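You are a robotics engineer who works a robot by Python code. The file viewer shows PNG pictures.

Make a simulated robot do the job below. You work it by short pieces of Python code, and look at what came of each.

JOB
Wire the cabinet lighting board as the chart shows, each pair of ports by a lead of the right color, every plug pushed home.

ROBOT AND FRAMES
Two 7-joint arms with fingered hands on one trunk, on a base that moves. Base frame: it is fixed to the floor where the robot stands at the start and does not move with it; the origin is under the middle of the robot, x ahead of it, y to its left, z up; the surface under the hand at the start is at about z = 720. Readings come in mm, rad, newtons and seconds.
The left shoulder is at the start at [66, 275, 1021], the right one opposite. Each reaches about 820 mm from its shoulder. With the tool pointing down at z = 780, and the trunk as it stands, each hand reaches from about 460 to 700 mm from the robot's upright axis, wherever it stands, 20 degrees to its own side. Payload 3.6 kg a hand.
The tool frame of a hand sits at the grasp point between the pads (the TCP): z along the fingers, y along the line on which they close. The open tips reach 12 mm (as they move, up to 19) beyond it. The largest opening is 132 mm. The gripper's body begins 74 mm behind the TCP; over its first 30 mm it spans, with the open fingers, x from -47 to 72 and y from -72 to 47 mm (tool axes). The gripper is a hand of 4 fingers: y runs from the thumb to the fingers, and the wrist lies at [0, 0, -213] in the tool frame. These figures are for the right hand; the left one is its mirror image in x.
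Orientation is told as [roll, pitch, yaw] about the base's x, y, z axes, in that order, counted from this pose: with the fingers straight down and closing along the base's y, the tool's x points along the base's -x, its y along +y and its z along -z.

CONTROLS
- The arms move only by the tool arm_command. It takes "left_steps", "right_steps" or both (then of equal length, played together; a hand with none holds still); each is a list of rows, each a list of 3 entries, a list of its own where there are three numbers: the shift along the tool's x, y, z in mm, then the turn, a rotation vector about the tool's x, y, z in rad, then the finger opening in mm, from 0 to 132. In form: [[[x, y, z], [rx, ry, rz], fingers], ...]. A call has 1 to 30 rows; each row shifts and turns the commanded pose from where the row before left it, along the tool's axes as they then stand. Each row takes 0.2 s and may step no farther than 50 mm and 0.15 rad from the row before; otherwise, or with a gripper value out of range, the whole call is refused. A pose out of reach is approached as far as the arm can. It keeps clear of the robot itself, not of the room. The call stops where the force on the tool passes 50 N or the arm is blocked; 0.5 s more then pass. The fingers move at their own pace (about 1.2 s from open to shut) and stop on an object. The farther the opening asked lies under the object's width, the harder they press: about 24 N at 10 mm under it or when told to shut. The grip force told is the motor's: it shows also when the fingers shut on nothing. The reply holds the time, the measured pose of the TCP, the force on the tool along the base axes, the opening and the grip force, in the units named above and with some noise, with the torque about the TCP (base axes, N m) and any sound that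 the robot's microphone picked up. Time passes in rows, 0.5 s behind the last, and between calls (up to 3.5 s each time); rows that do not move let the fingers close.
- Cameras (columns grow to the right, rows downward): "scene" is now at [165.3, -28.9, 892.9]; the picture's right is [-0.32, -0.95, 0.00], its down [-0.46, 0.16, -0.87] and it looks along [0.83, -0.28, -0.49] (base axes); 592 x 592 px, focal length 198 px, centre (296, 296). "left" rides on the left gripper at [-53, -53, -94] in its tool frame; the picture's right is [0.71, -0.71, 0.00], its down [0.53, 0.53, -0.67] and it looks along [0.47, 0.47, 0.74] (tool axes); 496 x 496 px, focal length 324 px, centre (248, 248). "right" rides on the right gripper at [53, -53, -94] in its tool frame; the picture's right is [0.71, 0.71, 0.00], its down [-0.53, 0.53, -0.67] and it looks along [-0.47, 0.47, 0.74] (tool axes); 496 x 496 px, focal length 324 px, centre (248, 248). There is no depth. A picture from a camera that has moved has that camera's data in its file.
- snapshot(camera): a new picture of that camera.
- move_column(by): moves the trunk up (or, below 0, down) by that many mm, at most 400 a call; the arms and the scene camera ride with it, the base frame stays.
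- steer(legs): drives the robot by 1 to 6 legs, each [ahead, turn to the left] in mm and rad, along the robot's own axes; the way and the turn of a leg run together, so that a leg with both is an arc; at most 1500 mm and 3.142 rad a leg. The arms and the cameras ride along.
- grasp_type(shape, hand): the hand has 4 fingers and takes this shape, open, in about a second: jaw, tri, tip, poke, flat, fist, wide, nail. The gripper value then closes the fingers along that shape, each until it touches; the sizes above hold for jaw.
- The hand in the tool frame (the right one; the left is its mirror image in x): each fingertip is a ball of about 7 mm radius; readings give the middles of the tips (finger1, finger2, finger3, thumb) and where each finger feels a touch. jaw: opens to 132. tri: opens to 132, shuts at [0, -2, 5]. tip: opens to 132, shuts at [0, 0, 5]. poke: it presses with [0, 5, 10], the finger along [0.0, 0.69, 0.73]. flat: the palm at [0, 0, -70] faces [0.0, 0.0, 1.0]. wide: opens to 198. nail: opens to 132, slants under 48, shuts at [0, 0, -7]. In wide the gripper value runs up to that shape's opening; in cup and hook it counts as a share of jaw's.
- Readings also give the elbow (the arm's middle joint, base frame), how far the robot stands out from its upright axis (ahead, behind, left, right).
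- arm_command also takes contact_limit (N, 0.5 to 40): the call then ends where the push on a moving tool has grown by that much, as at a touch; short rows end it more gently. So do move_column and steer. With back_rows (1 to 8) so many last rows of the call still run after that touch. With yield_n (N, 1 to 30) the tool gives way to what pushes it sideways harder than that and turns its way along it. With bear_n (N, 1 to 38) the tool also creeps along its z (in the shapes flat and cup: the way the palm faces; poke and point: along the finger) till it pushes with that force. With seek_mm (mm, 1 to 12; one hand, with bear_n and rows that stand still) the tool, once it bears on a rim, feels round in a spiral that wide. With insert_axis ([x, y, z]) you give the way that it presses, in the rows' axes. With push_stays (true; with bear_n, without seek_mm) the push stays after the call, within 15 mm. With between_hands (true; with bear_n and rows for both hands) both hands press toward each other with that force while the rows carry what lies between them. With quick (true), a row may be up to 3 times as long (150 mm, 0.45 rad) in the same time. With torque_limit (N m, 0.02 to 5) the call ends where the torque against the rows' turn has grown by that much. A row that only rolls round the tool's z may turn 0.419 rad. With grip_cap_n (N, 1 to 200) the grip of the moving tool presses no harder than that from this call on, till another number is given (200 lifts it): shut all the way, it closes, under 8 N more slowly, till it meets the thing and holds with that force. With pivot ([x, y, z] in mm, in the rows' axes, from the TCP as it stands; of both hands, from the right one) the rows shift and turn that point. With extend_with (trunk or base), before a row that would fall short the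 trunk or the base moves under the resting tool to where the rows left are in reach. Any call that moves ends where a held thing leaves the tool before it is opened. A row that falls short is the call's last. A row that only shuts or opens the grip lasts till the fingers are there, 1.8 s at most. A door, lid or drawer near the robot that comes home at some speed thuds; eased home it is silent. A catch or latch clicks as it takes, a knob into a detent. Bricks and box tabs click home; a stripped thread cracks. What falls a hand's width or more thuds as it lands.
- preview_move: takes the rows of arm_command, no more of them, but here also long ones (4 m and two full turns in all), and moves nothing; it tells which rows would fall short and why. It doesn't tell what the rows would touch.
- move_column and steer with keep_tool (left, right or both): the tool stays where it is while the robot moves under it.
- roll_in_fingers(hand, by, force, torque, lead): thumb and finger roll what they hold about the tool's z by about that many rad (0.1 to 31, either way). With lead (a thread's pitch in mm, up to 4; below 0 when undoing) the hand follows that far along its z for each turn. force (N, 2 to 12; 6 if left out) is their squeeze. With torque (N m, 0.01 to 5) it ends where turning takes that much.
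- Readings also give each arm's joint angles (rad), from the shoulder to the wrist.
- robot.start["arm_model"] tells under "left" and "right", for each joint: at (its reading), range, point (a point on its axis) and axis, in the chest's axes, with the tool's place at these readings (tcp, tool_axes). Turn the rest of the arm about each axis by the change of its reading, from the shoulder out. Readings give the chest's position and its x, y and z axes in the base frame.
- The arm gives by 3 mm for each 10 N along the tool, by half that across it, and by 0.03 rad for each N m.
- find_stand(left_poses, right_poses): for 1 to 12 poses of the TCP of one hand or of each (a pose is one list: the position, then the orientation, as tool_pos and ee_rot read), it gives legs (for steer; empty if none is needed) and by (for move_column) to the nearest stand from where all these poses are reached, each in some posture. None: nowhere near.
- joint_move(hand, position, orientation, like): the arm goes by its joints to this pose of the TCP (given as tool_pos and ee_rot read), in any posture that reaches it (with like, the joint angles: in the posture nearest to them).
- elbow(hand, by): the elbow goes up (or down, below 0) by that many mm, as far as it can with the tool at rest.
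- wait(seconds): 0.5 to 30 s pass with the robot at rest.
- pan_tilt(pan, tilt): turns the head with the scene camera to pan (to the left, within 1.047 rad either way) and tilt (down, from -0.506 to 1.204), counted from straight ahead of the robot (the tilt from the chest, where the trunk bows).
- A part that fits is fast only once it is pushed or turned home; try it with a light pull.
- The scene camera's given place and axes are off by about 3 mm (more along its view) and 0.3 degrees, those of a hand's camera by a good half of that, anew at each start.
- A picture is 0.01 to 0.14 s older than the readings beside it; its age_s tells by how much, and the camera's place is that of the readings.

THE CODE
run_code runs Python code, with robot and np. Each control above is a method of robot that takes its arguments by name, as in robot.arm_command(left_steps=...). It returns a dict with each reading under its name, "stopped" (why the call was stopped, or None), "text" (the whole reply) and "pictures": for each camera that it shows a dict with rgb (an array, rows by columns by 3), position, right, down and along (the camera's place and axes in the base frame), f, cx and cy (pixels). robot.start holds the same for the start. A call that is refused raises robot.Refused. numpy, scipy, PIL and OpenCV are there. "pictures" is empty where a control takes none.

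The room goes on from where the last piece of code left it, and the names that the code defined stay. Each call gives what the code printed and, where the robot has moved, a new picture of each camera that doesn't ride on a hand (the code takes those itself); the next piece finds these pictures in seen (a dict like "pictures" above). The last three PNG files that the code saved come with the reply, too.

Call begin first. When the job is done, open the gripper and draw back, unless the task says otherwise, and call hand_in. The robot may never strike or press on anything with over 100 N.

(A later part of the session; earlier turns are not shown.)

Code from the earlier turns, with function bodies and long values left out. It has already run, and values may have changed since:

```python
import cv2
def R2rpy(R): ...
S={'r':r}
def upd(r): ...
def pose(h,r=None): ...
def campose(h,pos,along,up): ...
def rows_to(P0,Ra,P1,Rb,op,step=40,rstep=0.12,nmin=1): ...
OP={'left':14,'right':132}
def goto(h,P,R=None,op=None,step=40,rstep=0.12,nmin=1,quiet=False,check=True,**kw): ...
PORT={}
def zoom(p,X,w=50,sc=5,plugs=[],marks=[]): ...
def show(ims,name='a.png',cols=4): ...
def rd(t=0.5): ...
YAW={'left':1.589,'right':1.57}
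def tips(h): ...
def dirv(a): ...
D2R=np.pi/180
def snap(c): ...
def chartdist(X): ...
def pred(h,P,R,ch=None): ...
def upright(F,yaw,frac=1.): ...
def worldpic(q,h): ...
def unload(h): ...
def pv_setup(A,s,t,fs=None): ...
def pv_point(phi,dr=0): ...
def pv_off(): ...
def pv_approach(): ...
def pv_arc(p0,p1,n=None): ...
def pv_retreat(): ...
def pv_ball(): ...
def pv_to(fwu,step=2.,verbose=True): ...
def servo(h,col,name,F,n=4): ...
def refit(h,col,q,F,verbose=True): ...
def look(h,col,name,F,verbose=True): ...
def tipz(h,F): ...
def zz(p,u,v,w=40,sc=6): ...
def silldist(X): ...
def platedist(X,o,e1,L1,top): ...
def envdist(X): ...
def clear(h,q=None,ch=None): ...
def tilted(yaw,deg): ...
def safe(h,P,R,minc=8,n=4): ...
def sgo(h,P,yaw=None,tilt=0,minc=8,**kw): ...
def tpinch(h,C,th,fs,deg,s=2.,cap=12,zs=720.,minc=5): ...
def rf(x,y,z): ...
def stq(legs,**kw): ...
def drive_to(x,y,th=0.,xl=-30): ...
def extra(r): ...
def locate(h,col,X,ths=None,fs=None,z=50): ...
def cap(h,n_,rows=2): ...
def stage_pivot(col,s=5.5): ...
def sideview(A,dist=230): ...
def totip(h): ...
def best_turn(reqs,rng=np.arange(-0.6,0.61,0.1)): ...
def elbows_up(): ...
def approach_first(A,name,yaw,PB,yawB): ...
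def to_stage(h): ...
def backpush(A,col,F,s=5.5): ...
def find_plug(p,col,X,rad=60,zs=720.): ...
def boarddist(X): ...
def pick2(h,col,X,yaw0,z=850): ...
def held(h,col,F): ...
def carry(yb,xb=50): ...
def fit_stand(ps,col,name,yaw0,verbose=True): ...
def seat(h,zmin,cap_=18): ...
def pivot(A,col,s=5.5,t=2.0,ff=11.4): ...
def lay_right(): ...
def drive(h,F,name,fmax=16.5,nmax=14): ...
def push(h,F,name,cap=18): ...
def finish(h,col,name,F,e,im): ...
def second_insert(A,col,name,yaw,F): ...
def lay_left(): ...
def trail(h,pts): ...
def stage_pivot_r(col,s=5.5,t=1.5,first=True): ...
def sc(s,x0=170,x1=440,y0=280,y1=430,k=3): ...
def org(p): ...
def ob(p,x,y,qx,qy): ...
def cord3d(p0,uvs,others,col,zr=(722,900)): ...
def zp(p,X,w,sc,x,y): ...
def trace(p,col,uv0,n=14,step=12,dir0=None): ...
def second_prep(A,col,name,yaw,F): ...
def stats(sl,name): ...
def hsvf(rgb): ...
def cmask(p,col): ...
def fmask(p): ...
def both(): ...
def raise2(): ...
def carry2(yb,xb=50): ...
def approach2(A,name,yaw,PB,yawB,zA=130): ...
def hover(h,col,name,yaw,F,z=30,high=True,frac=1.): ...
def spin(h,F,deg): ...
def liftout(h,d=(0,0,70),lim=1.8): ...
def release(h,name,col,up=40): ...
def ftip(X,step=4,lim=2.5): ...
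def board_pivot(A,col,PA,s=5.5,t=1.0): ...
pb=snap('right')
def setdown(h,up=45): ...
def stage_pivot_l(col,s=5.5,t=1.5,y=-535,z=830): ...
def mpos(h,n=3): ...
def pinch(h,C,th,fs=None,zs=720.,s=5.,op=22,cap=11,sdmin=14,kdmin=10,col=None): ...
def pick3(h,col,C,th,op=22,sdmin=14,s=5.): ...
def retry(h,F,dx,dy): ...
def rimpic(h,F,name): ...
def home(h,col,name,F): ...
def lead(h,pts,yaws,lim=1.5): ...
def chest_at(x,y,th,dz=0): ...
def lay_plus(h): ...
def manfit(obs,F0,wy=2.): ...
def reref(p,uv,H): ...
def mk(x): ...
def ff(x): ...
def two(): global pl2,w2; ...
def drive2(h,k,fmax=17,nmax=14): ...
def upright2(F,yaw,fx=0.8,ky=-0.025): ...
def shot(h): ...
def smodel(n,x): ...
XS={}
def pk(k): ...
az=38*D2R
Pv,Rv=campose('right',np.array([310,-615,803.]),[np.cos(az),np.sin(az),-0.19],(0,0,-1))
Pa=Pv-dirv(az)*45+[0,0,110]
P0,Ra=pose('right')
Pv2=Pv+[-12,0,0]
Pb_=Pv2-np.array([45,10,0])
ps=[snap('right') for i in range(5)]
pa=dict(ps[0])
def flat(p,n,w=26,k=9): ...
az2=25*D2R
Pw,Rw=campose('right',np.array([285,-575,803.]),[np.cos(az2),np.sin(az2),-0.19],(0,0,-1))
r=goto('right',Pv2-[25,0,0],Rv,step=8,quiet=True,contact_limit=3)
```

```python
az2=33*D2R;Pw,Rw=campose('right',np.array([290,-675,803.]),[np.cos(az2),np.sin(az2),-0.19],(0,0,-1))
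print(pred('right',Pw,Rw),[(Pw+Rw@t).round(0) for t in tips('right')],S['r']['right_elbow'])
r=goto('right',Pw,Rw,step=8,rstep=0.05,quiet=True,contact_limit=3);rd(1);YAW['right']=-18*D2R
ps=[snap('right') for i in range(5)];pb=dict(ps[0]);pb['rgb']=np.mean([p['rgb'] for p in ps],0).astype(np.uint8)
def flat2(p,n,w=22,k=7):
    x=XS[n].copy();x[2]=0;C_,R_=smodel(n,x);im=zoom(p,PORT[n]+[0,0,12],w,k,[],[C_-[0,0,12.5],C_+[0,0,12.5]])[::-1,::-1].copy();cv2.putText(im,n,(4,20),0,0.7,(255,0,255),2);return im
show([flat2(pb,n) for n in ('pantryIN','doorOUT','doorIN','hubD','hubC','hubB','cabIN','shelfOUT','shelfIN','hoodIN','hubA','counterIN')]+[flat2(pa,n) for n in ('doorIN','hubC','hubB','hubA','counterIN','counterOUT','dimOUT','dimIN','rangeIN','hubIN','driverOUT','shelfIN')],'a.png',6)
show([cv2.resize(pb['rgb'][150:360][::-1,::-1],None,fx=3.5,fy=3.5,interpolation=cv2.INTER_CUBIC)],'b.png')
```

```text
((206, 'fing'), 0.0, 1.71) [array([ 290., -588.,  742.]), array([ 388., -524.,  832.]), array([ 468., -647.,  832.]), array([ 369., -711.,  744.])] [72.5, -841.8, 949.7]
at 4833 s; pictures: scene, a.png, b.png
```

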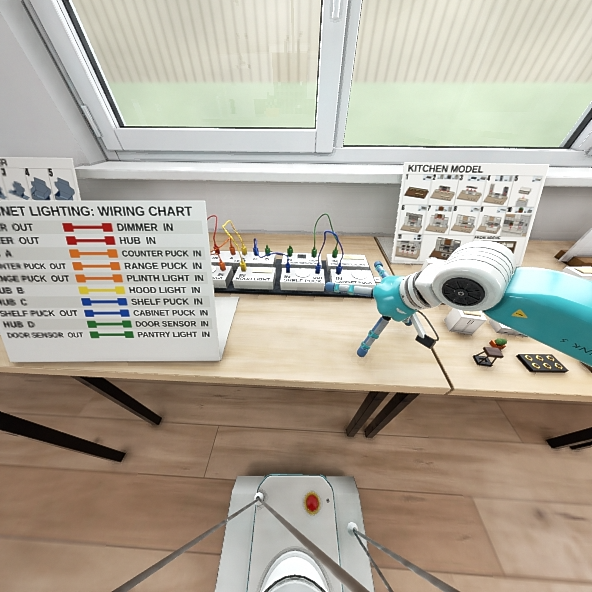

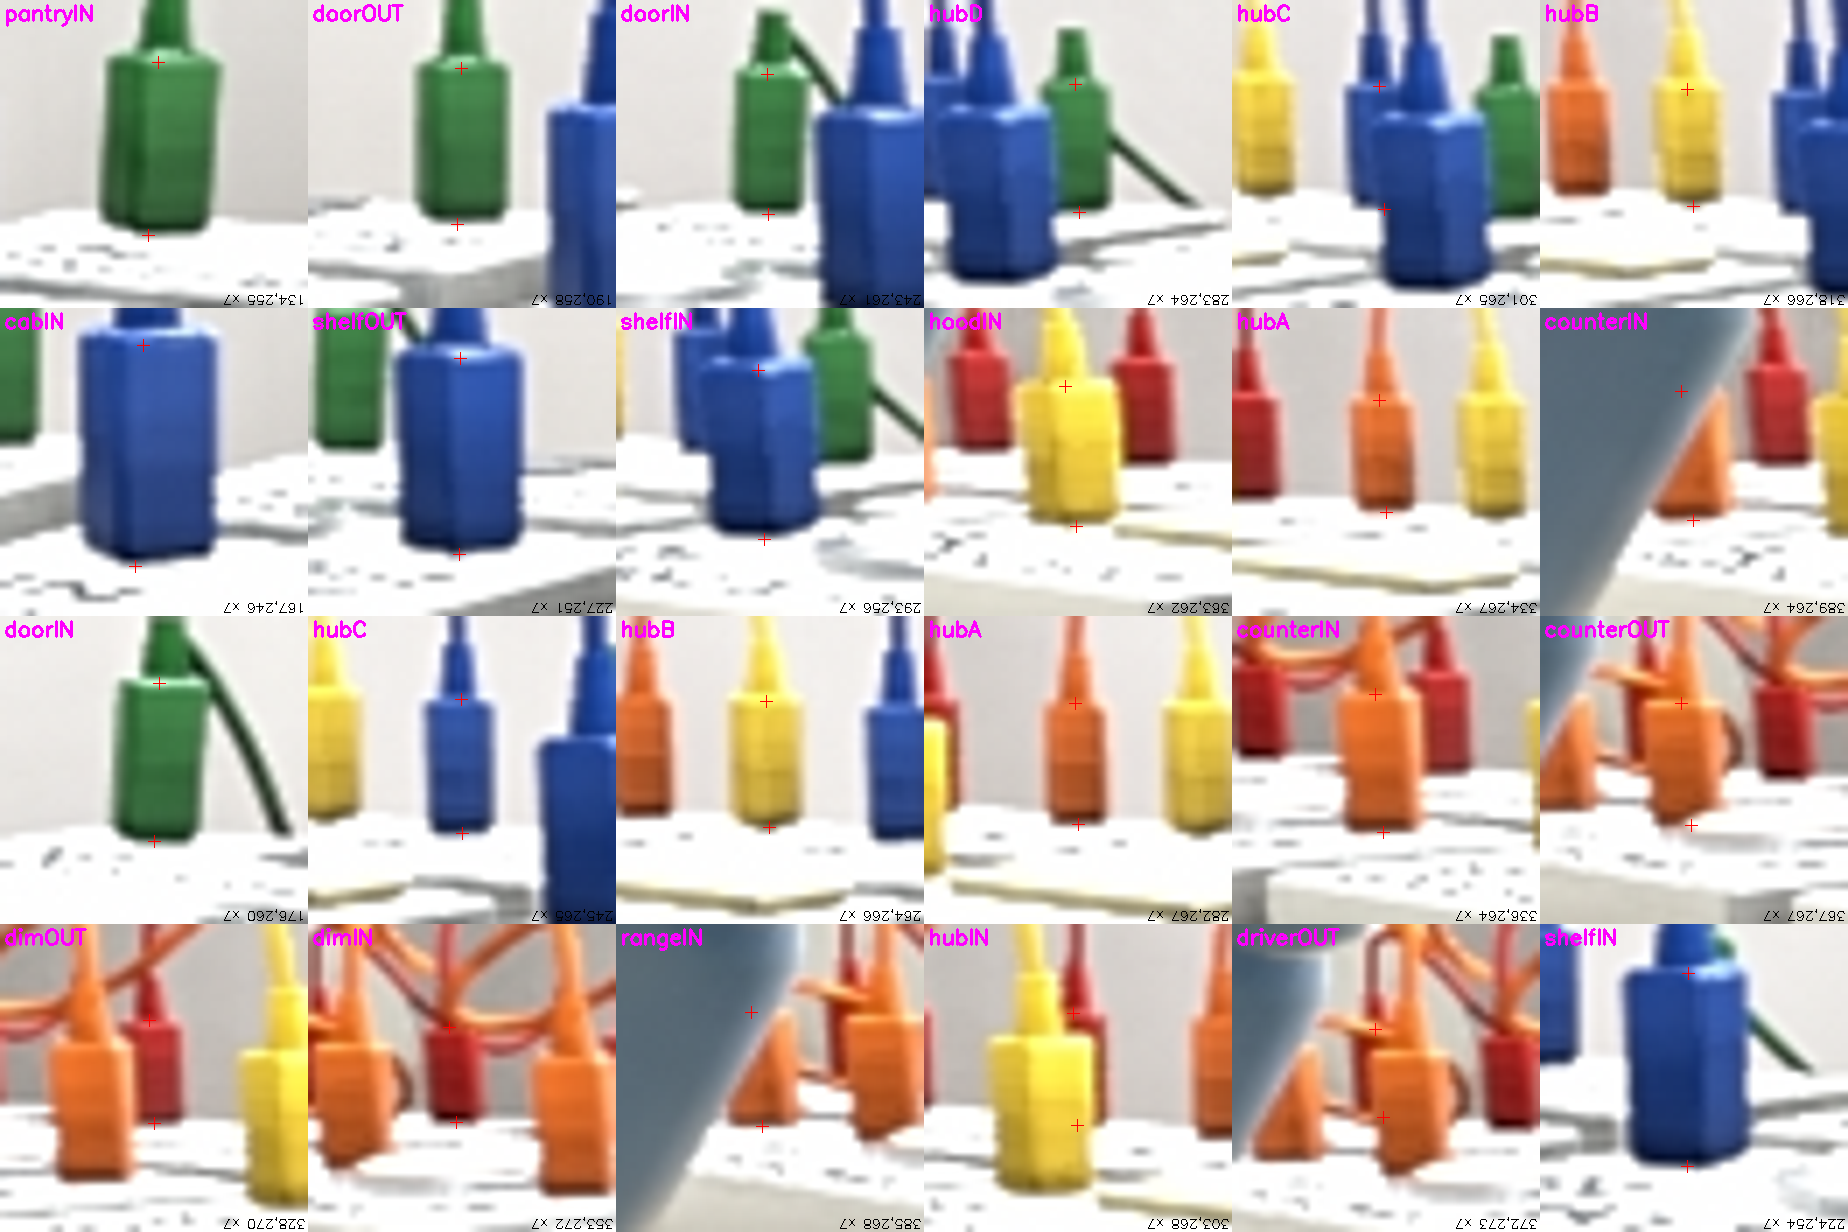

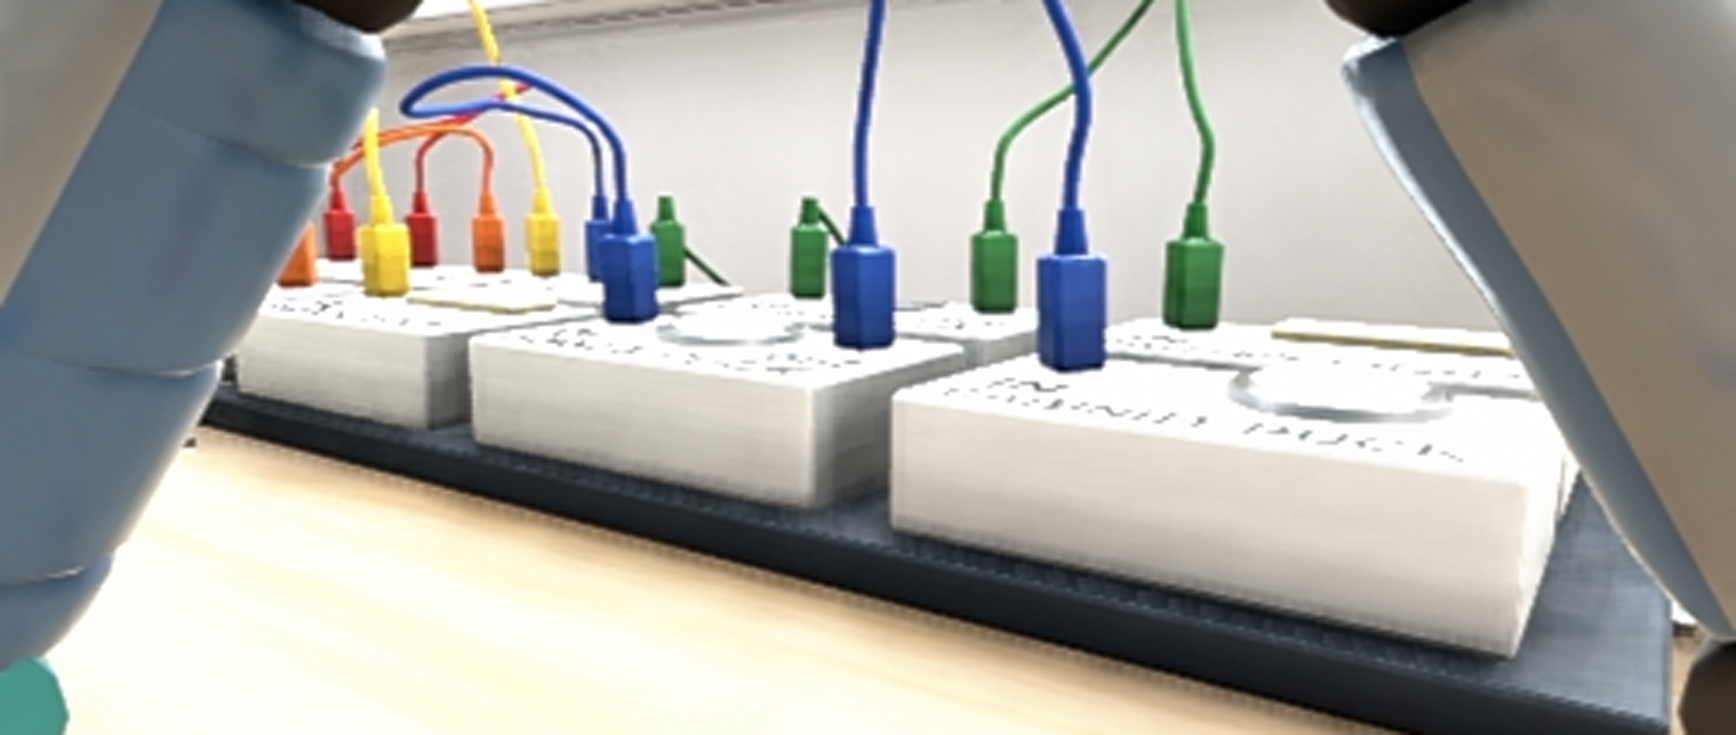

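```python
r=goto('right',Pw+[-25,0,130],Rw,step=15,quiet=True,contact_limit=4)
sgo('right',[300,-690,1060],20*D2R,step=20)
sgo('right',[240,-730,1120],70*D2R,step=25)
sgo('left',[240,-190,1140],105*D2R,step=25)
for h in('left','right'):
    upd(robot.grasp_type(shape='jaw',hand=h));OP[h]=132
upd(robot.arm_command(left_steps=[[[0,0,0],[0,0,0],132]]*2,right_steps=[[[0,0,0],[0,0,0],132]]*2))
r=rd(5);print(r['left_tool_pos'],r['right_tool_pos'],r['left_opening'],r['right_opening'],r.get('heard'))
s1=snap('scene');s0=robot.start['pictures']['scene']
def top(p,z=720):
    xs=np.arange(900,200,-1.5);ys=np.arange(600,-1250,-1.5);X,Y=np.meshgrid(xs,ys,indexing='ij');V_=np.stack([X,Y,np.full_like(X,z)],-1)-p['position']
    d=V_@p['along'];u=p['cx']+p['f']*(V_@p['right'])/d;v=p['cy']+p['f']*(V_@p['down'])/d;u[d<1]=-9
    return cv2.remap(p['rgb'],(u-.5).astype(np.float32),(v-.5).astype(np.float32),cv2.INTER_CUBIC)
show([top(s0),top(s1)],'a.png',1);show([cv2.resize(s0['rgb'],(900,900)),cv2.resize(s1['rgb'],(900,900))],'b.png')
```

```text
right [299.3, -690.3, 1060.0] pred (229, 'fing') now (329, 'fing')
right [241.0, -729.6, 1120.8] pred (344, 'fing') now (377, 'fing')
left [240.1, -191.7, 1139.1] pred (181, 'fing') now (182, 'fing')
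[240.6, -192.0, 1139.5] [241.2, -729.4, 1120.6] 131.7 131.7 None
at 4852 s; pictures: scene, a.png, b.png
```

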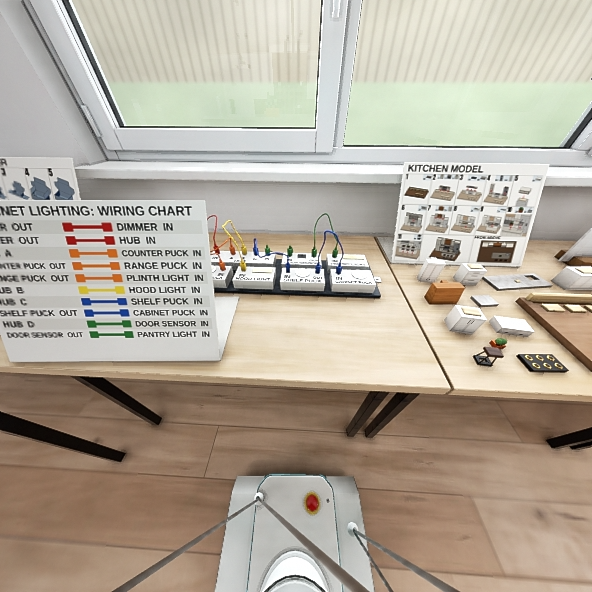

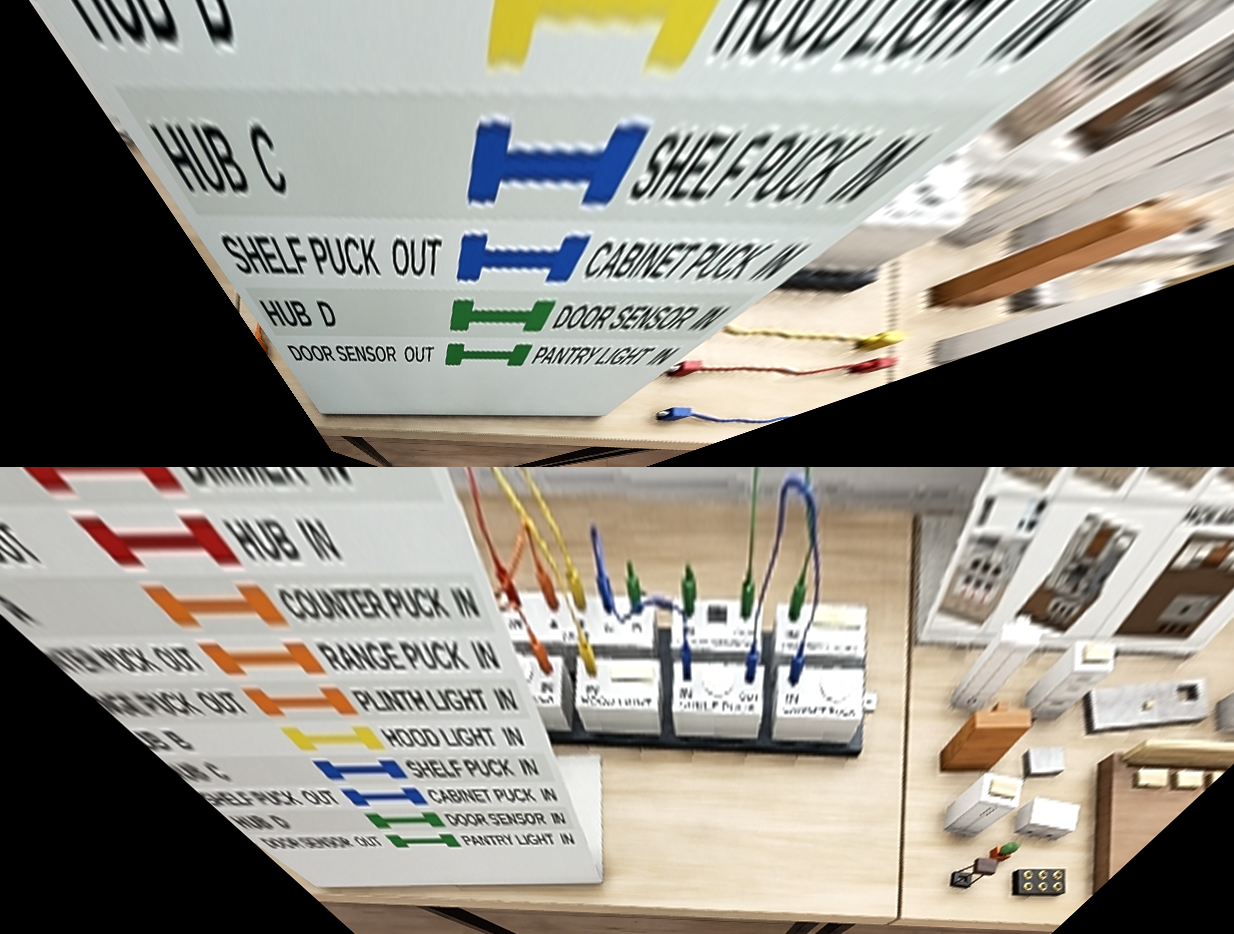

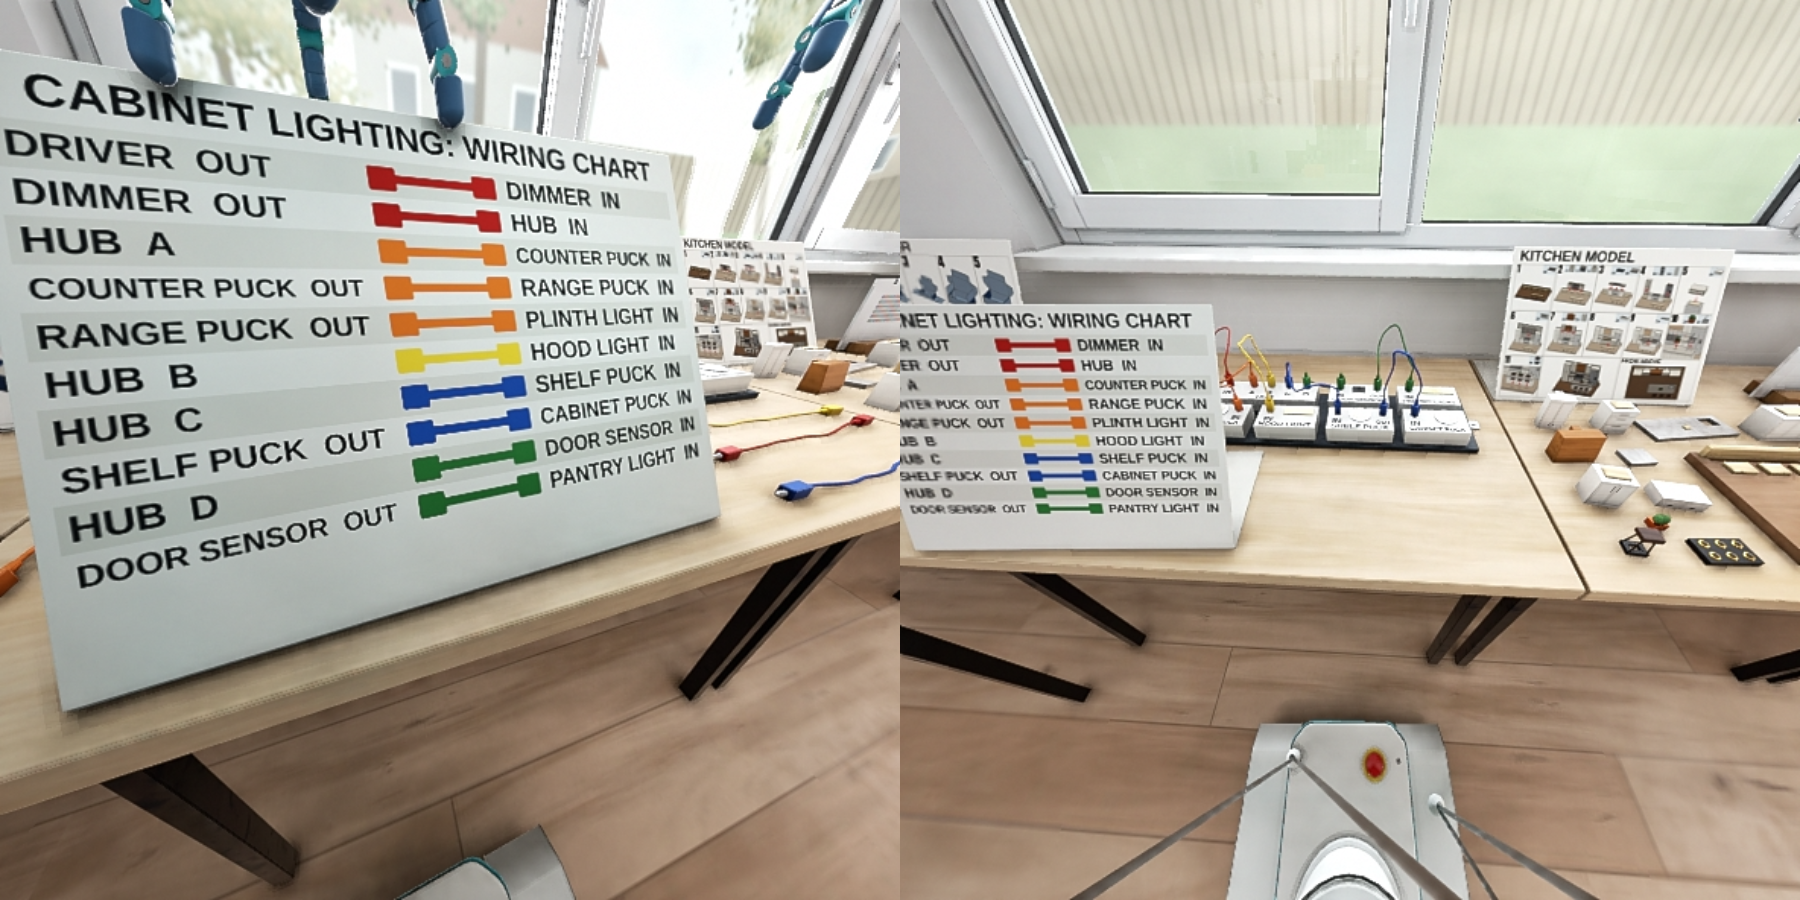

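Request:
hand_in()

```text
Handed in.
```

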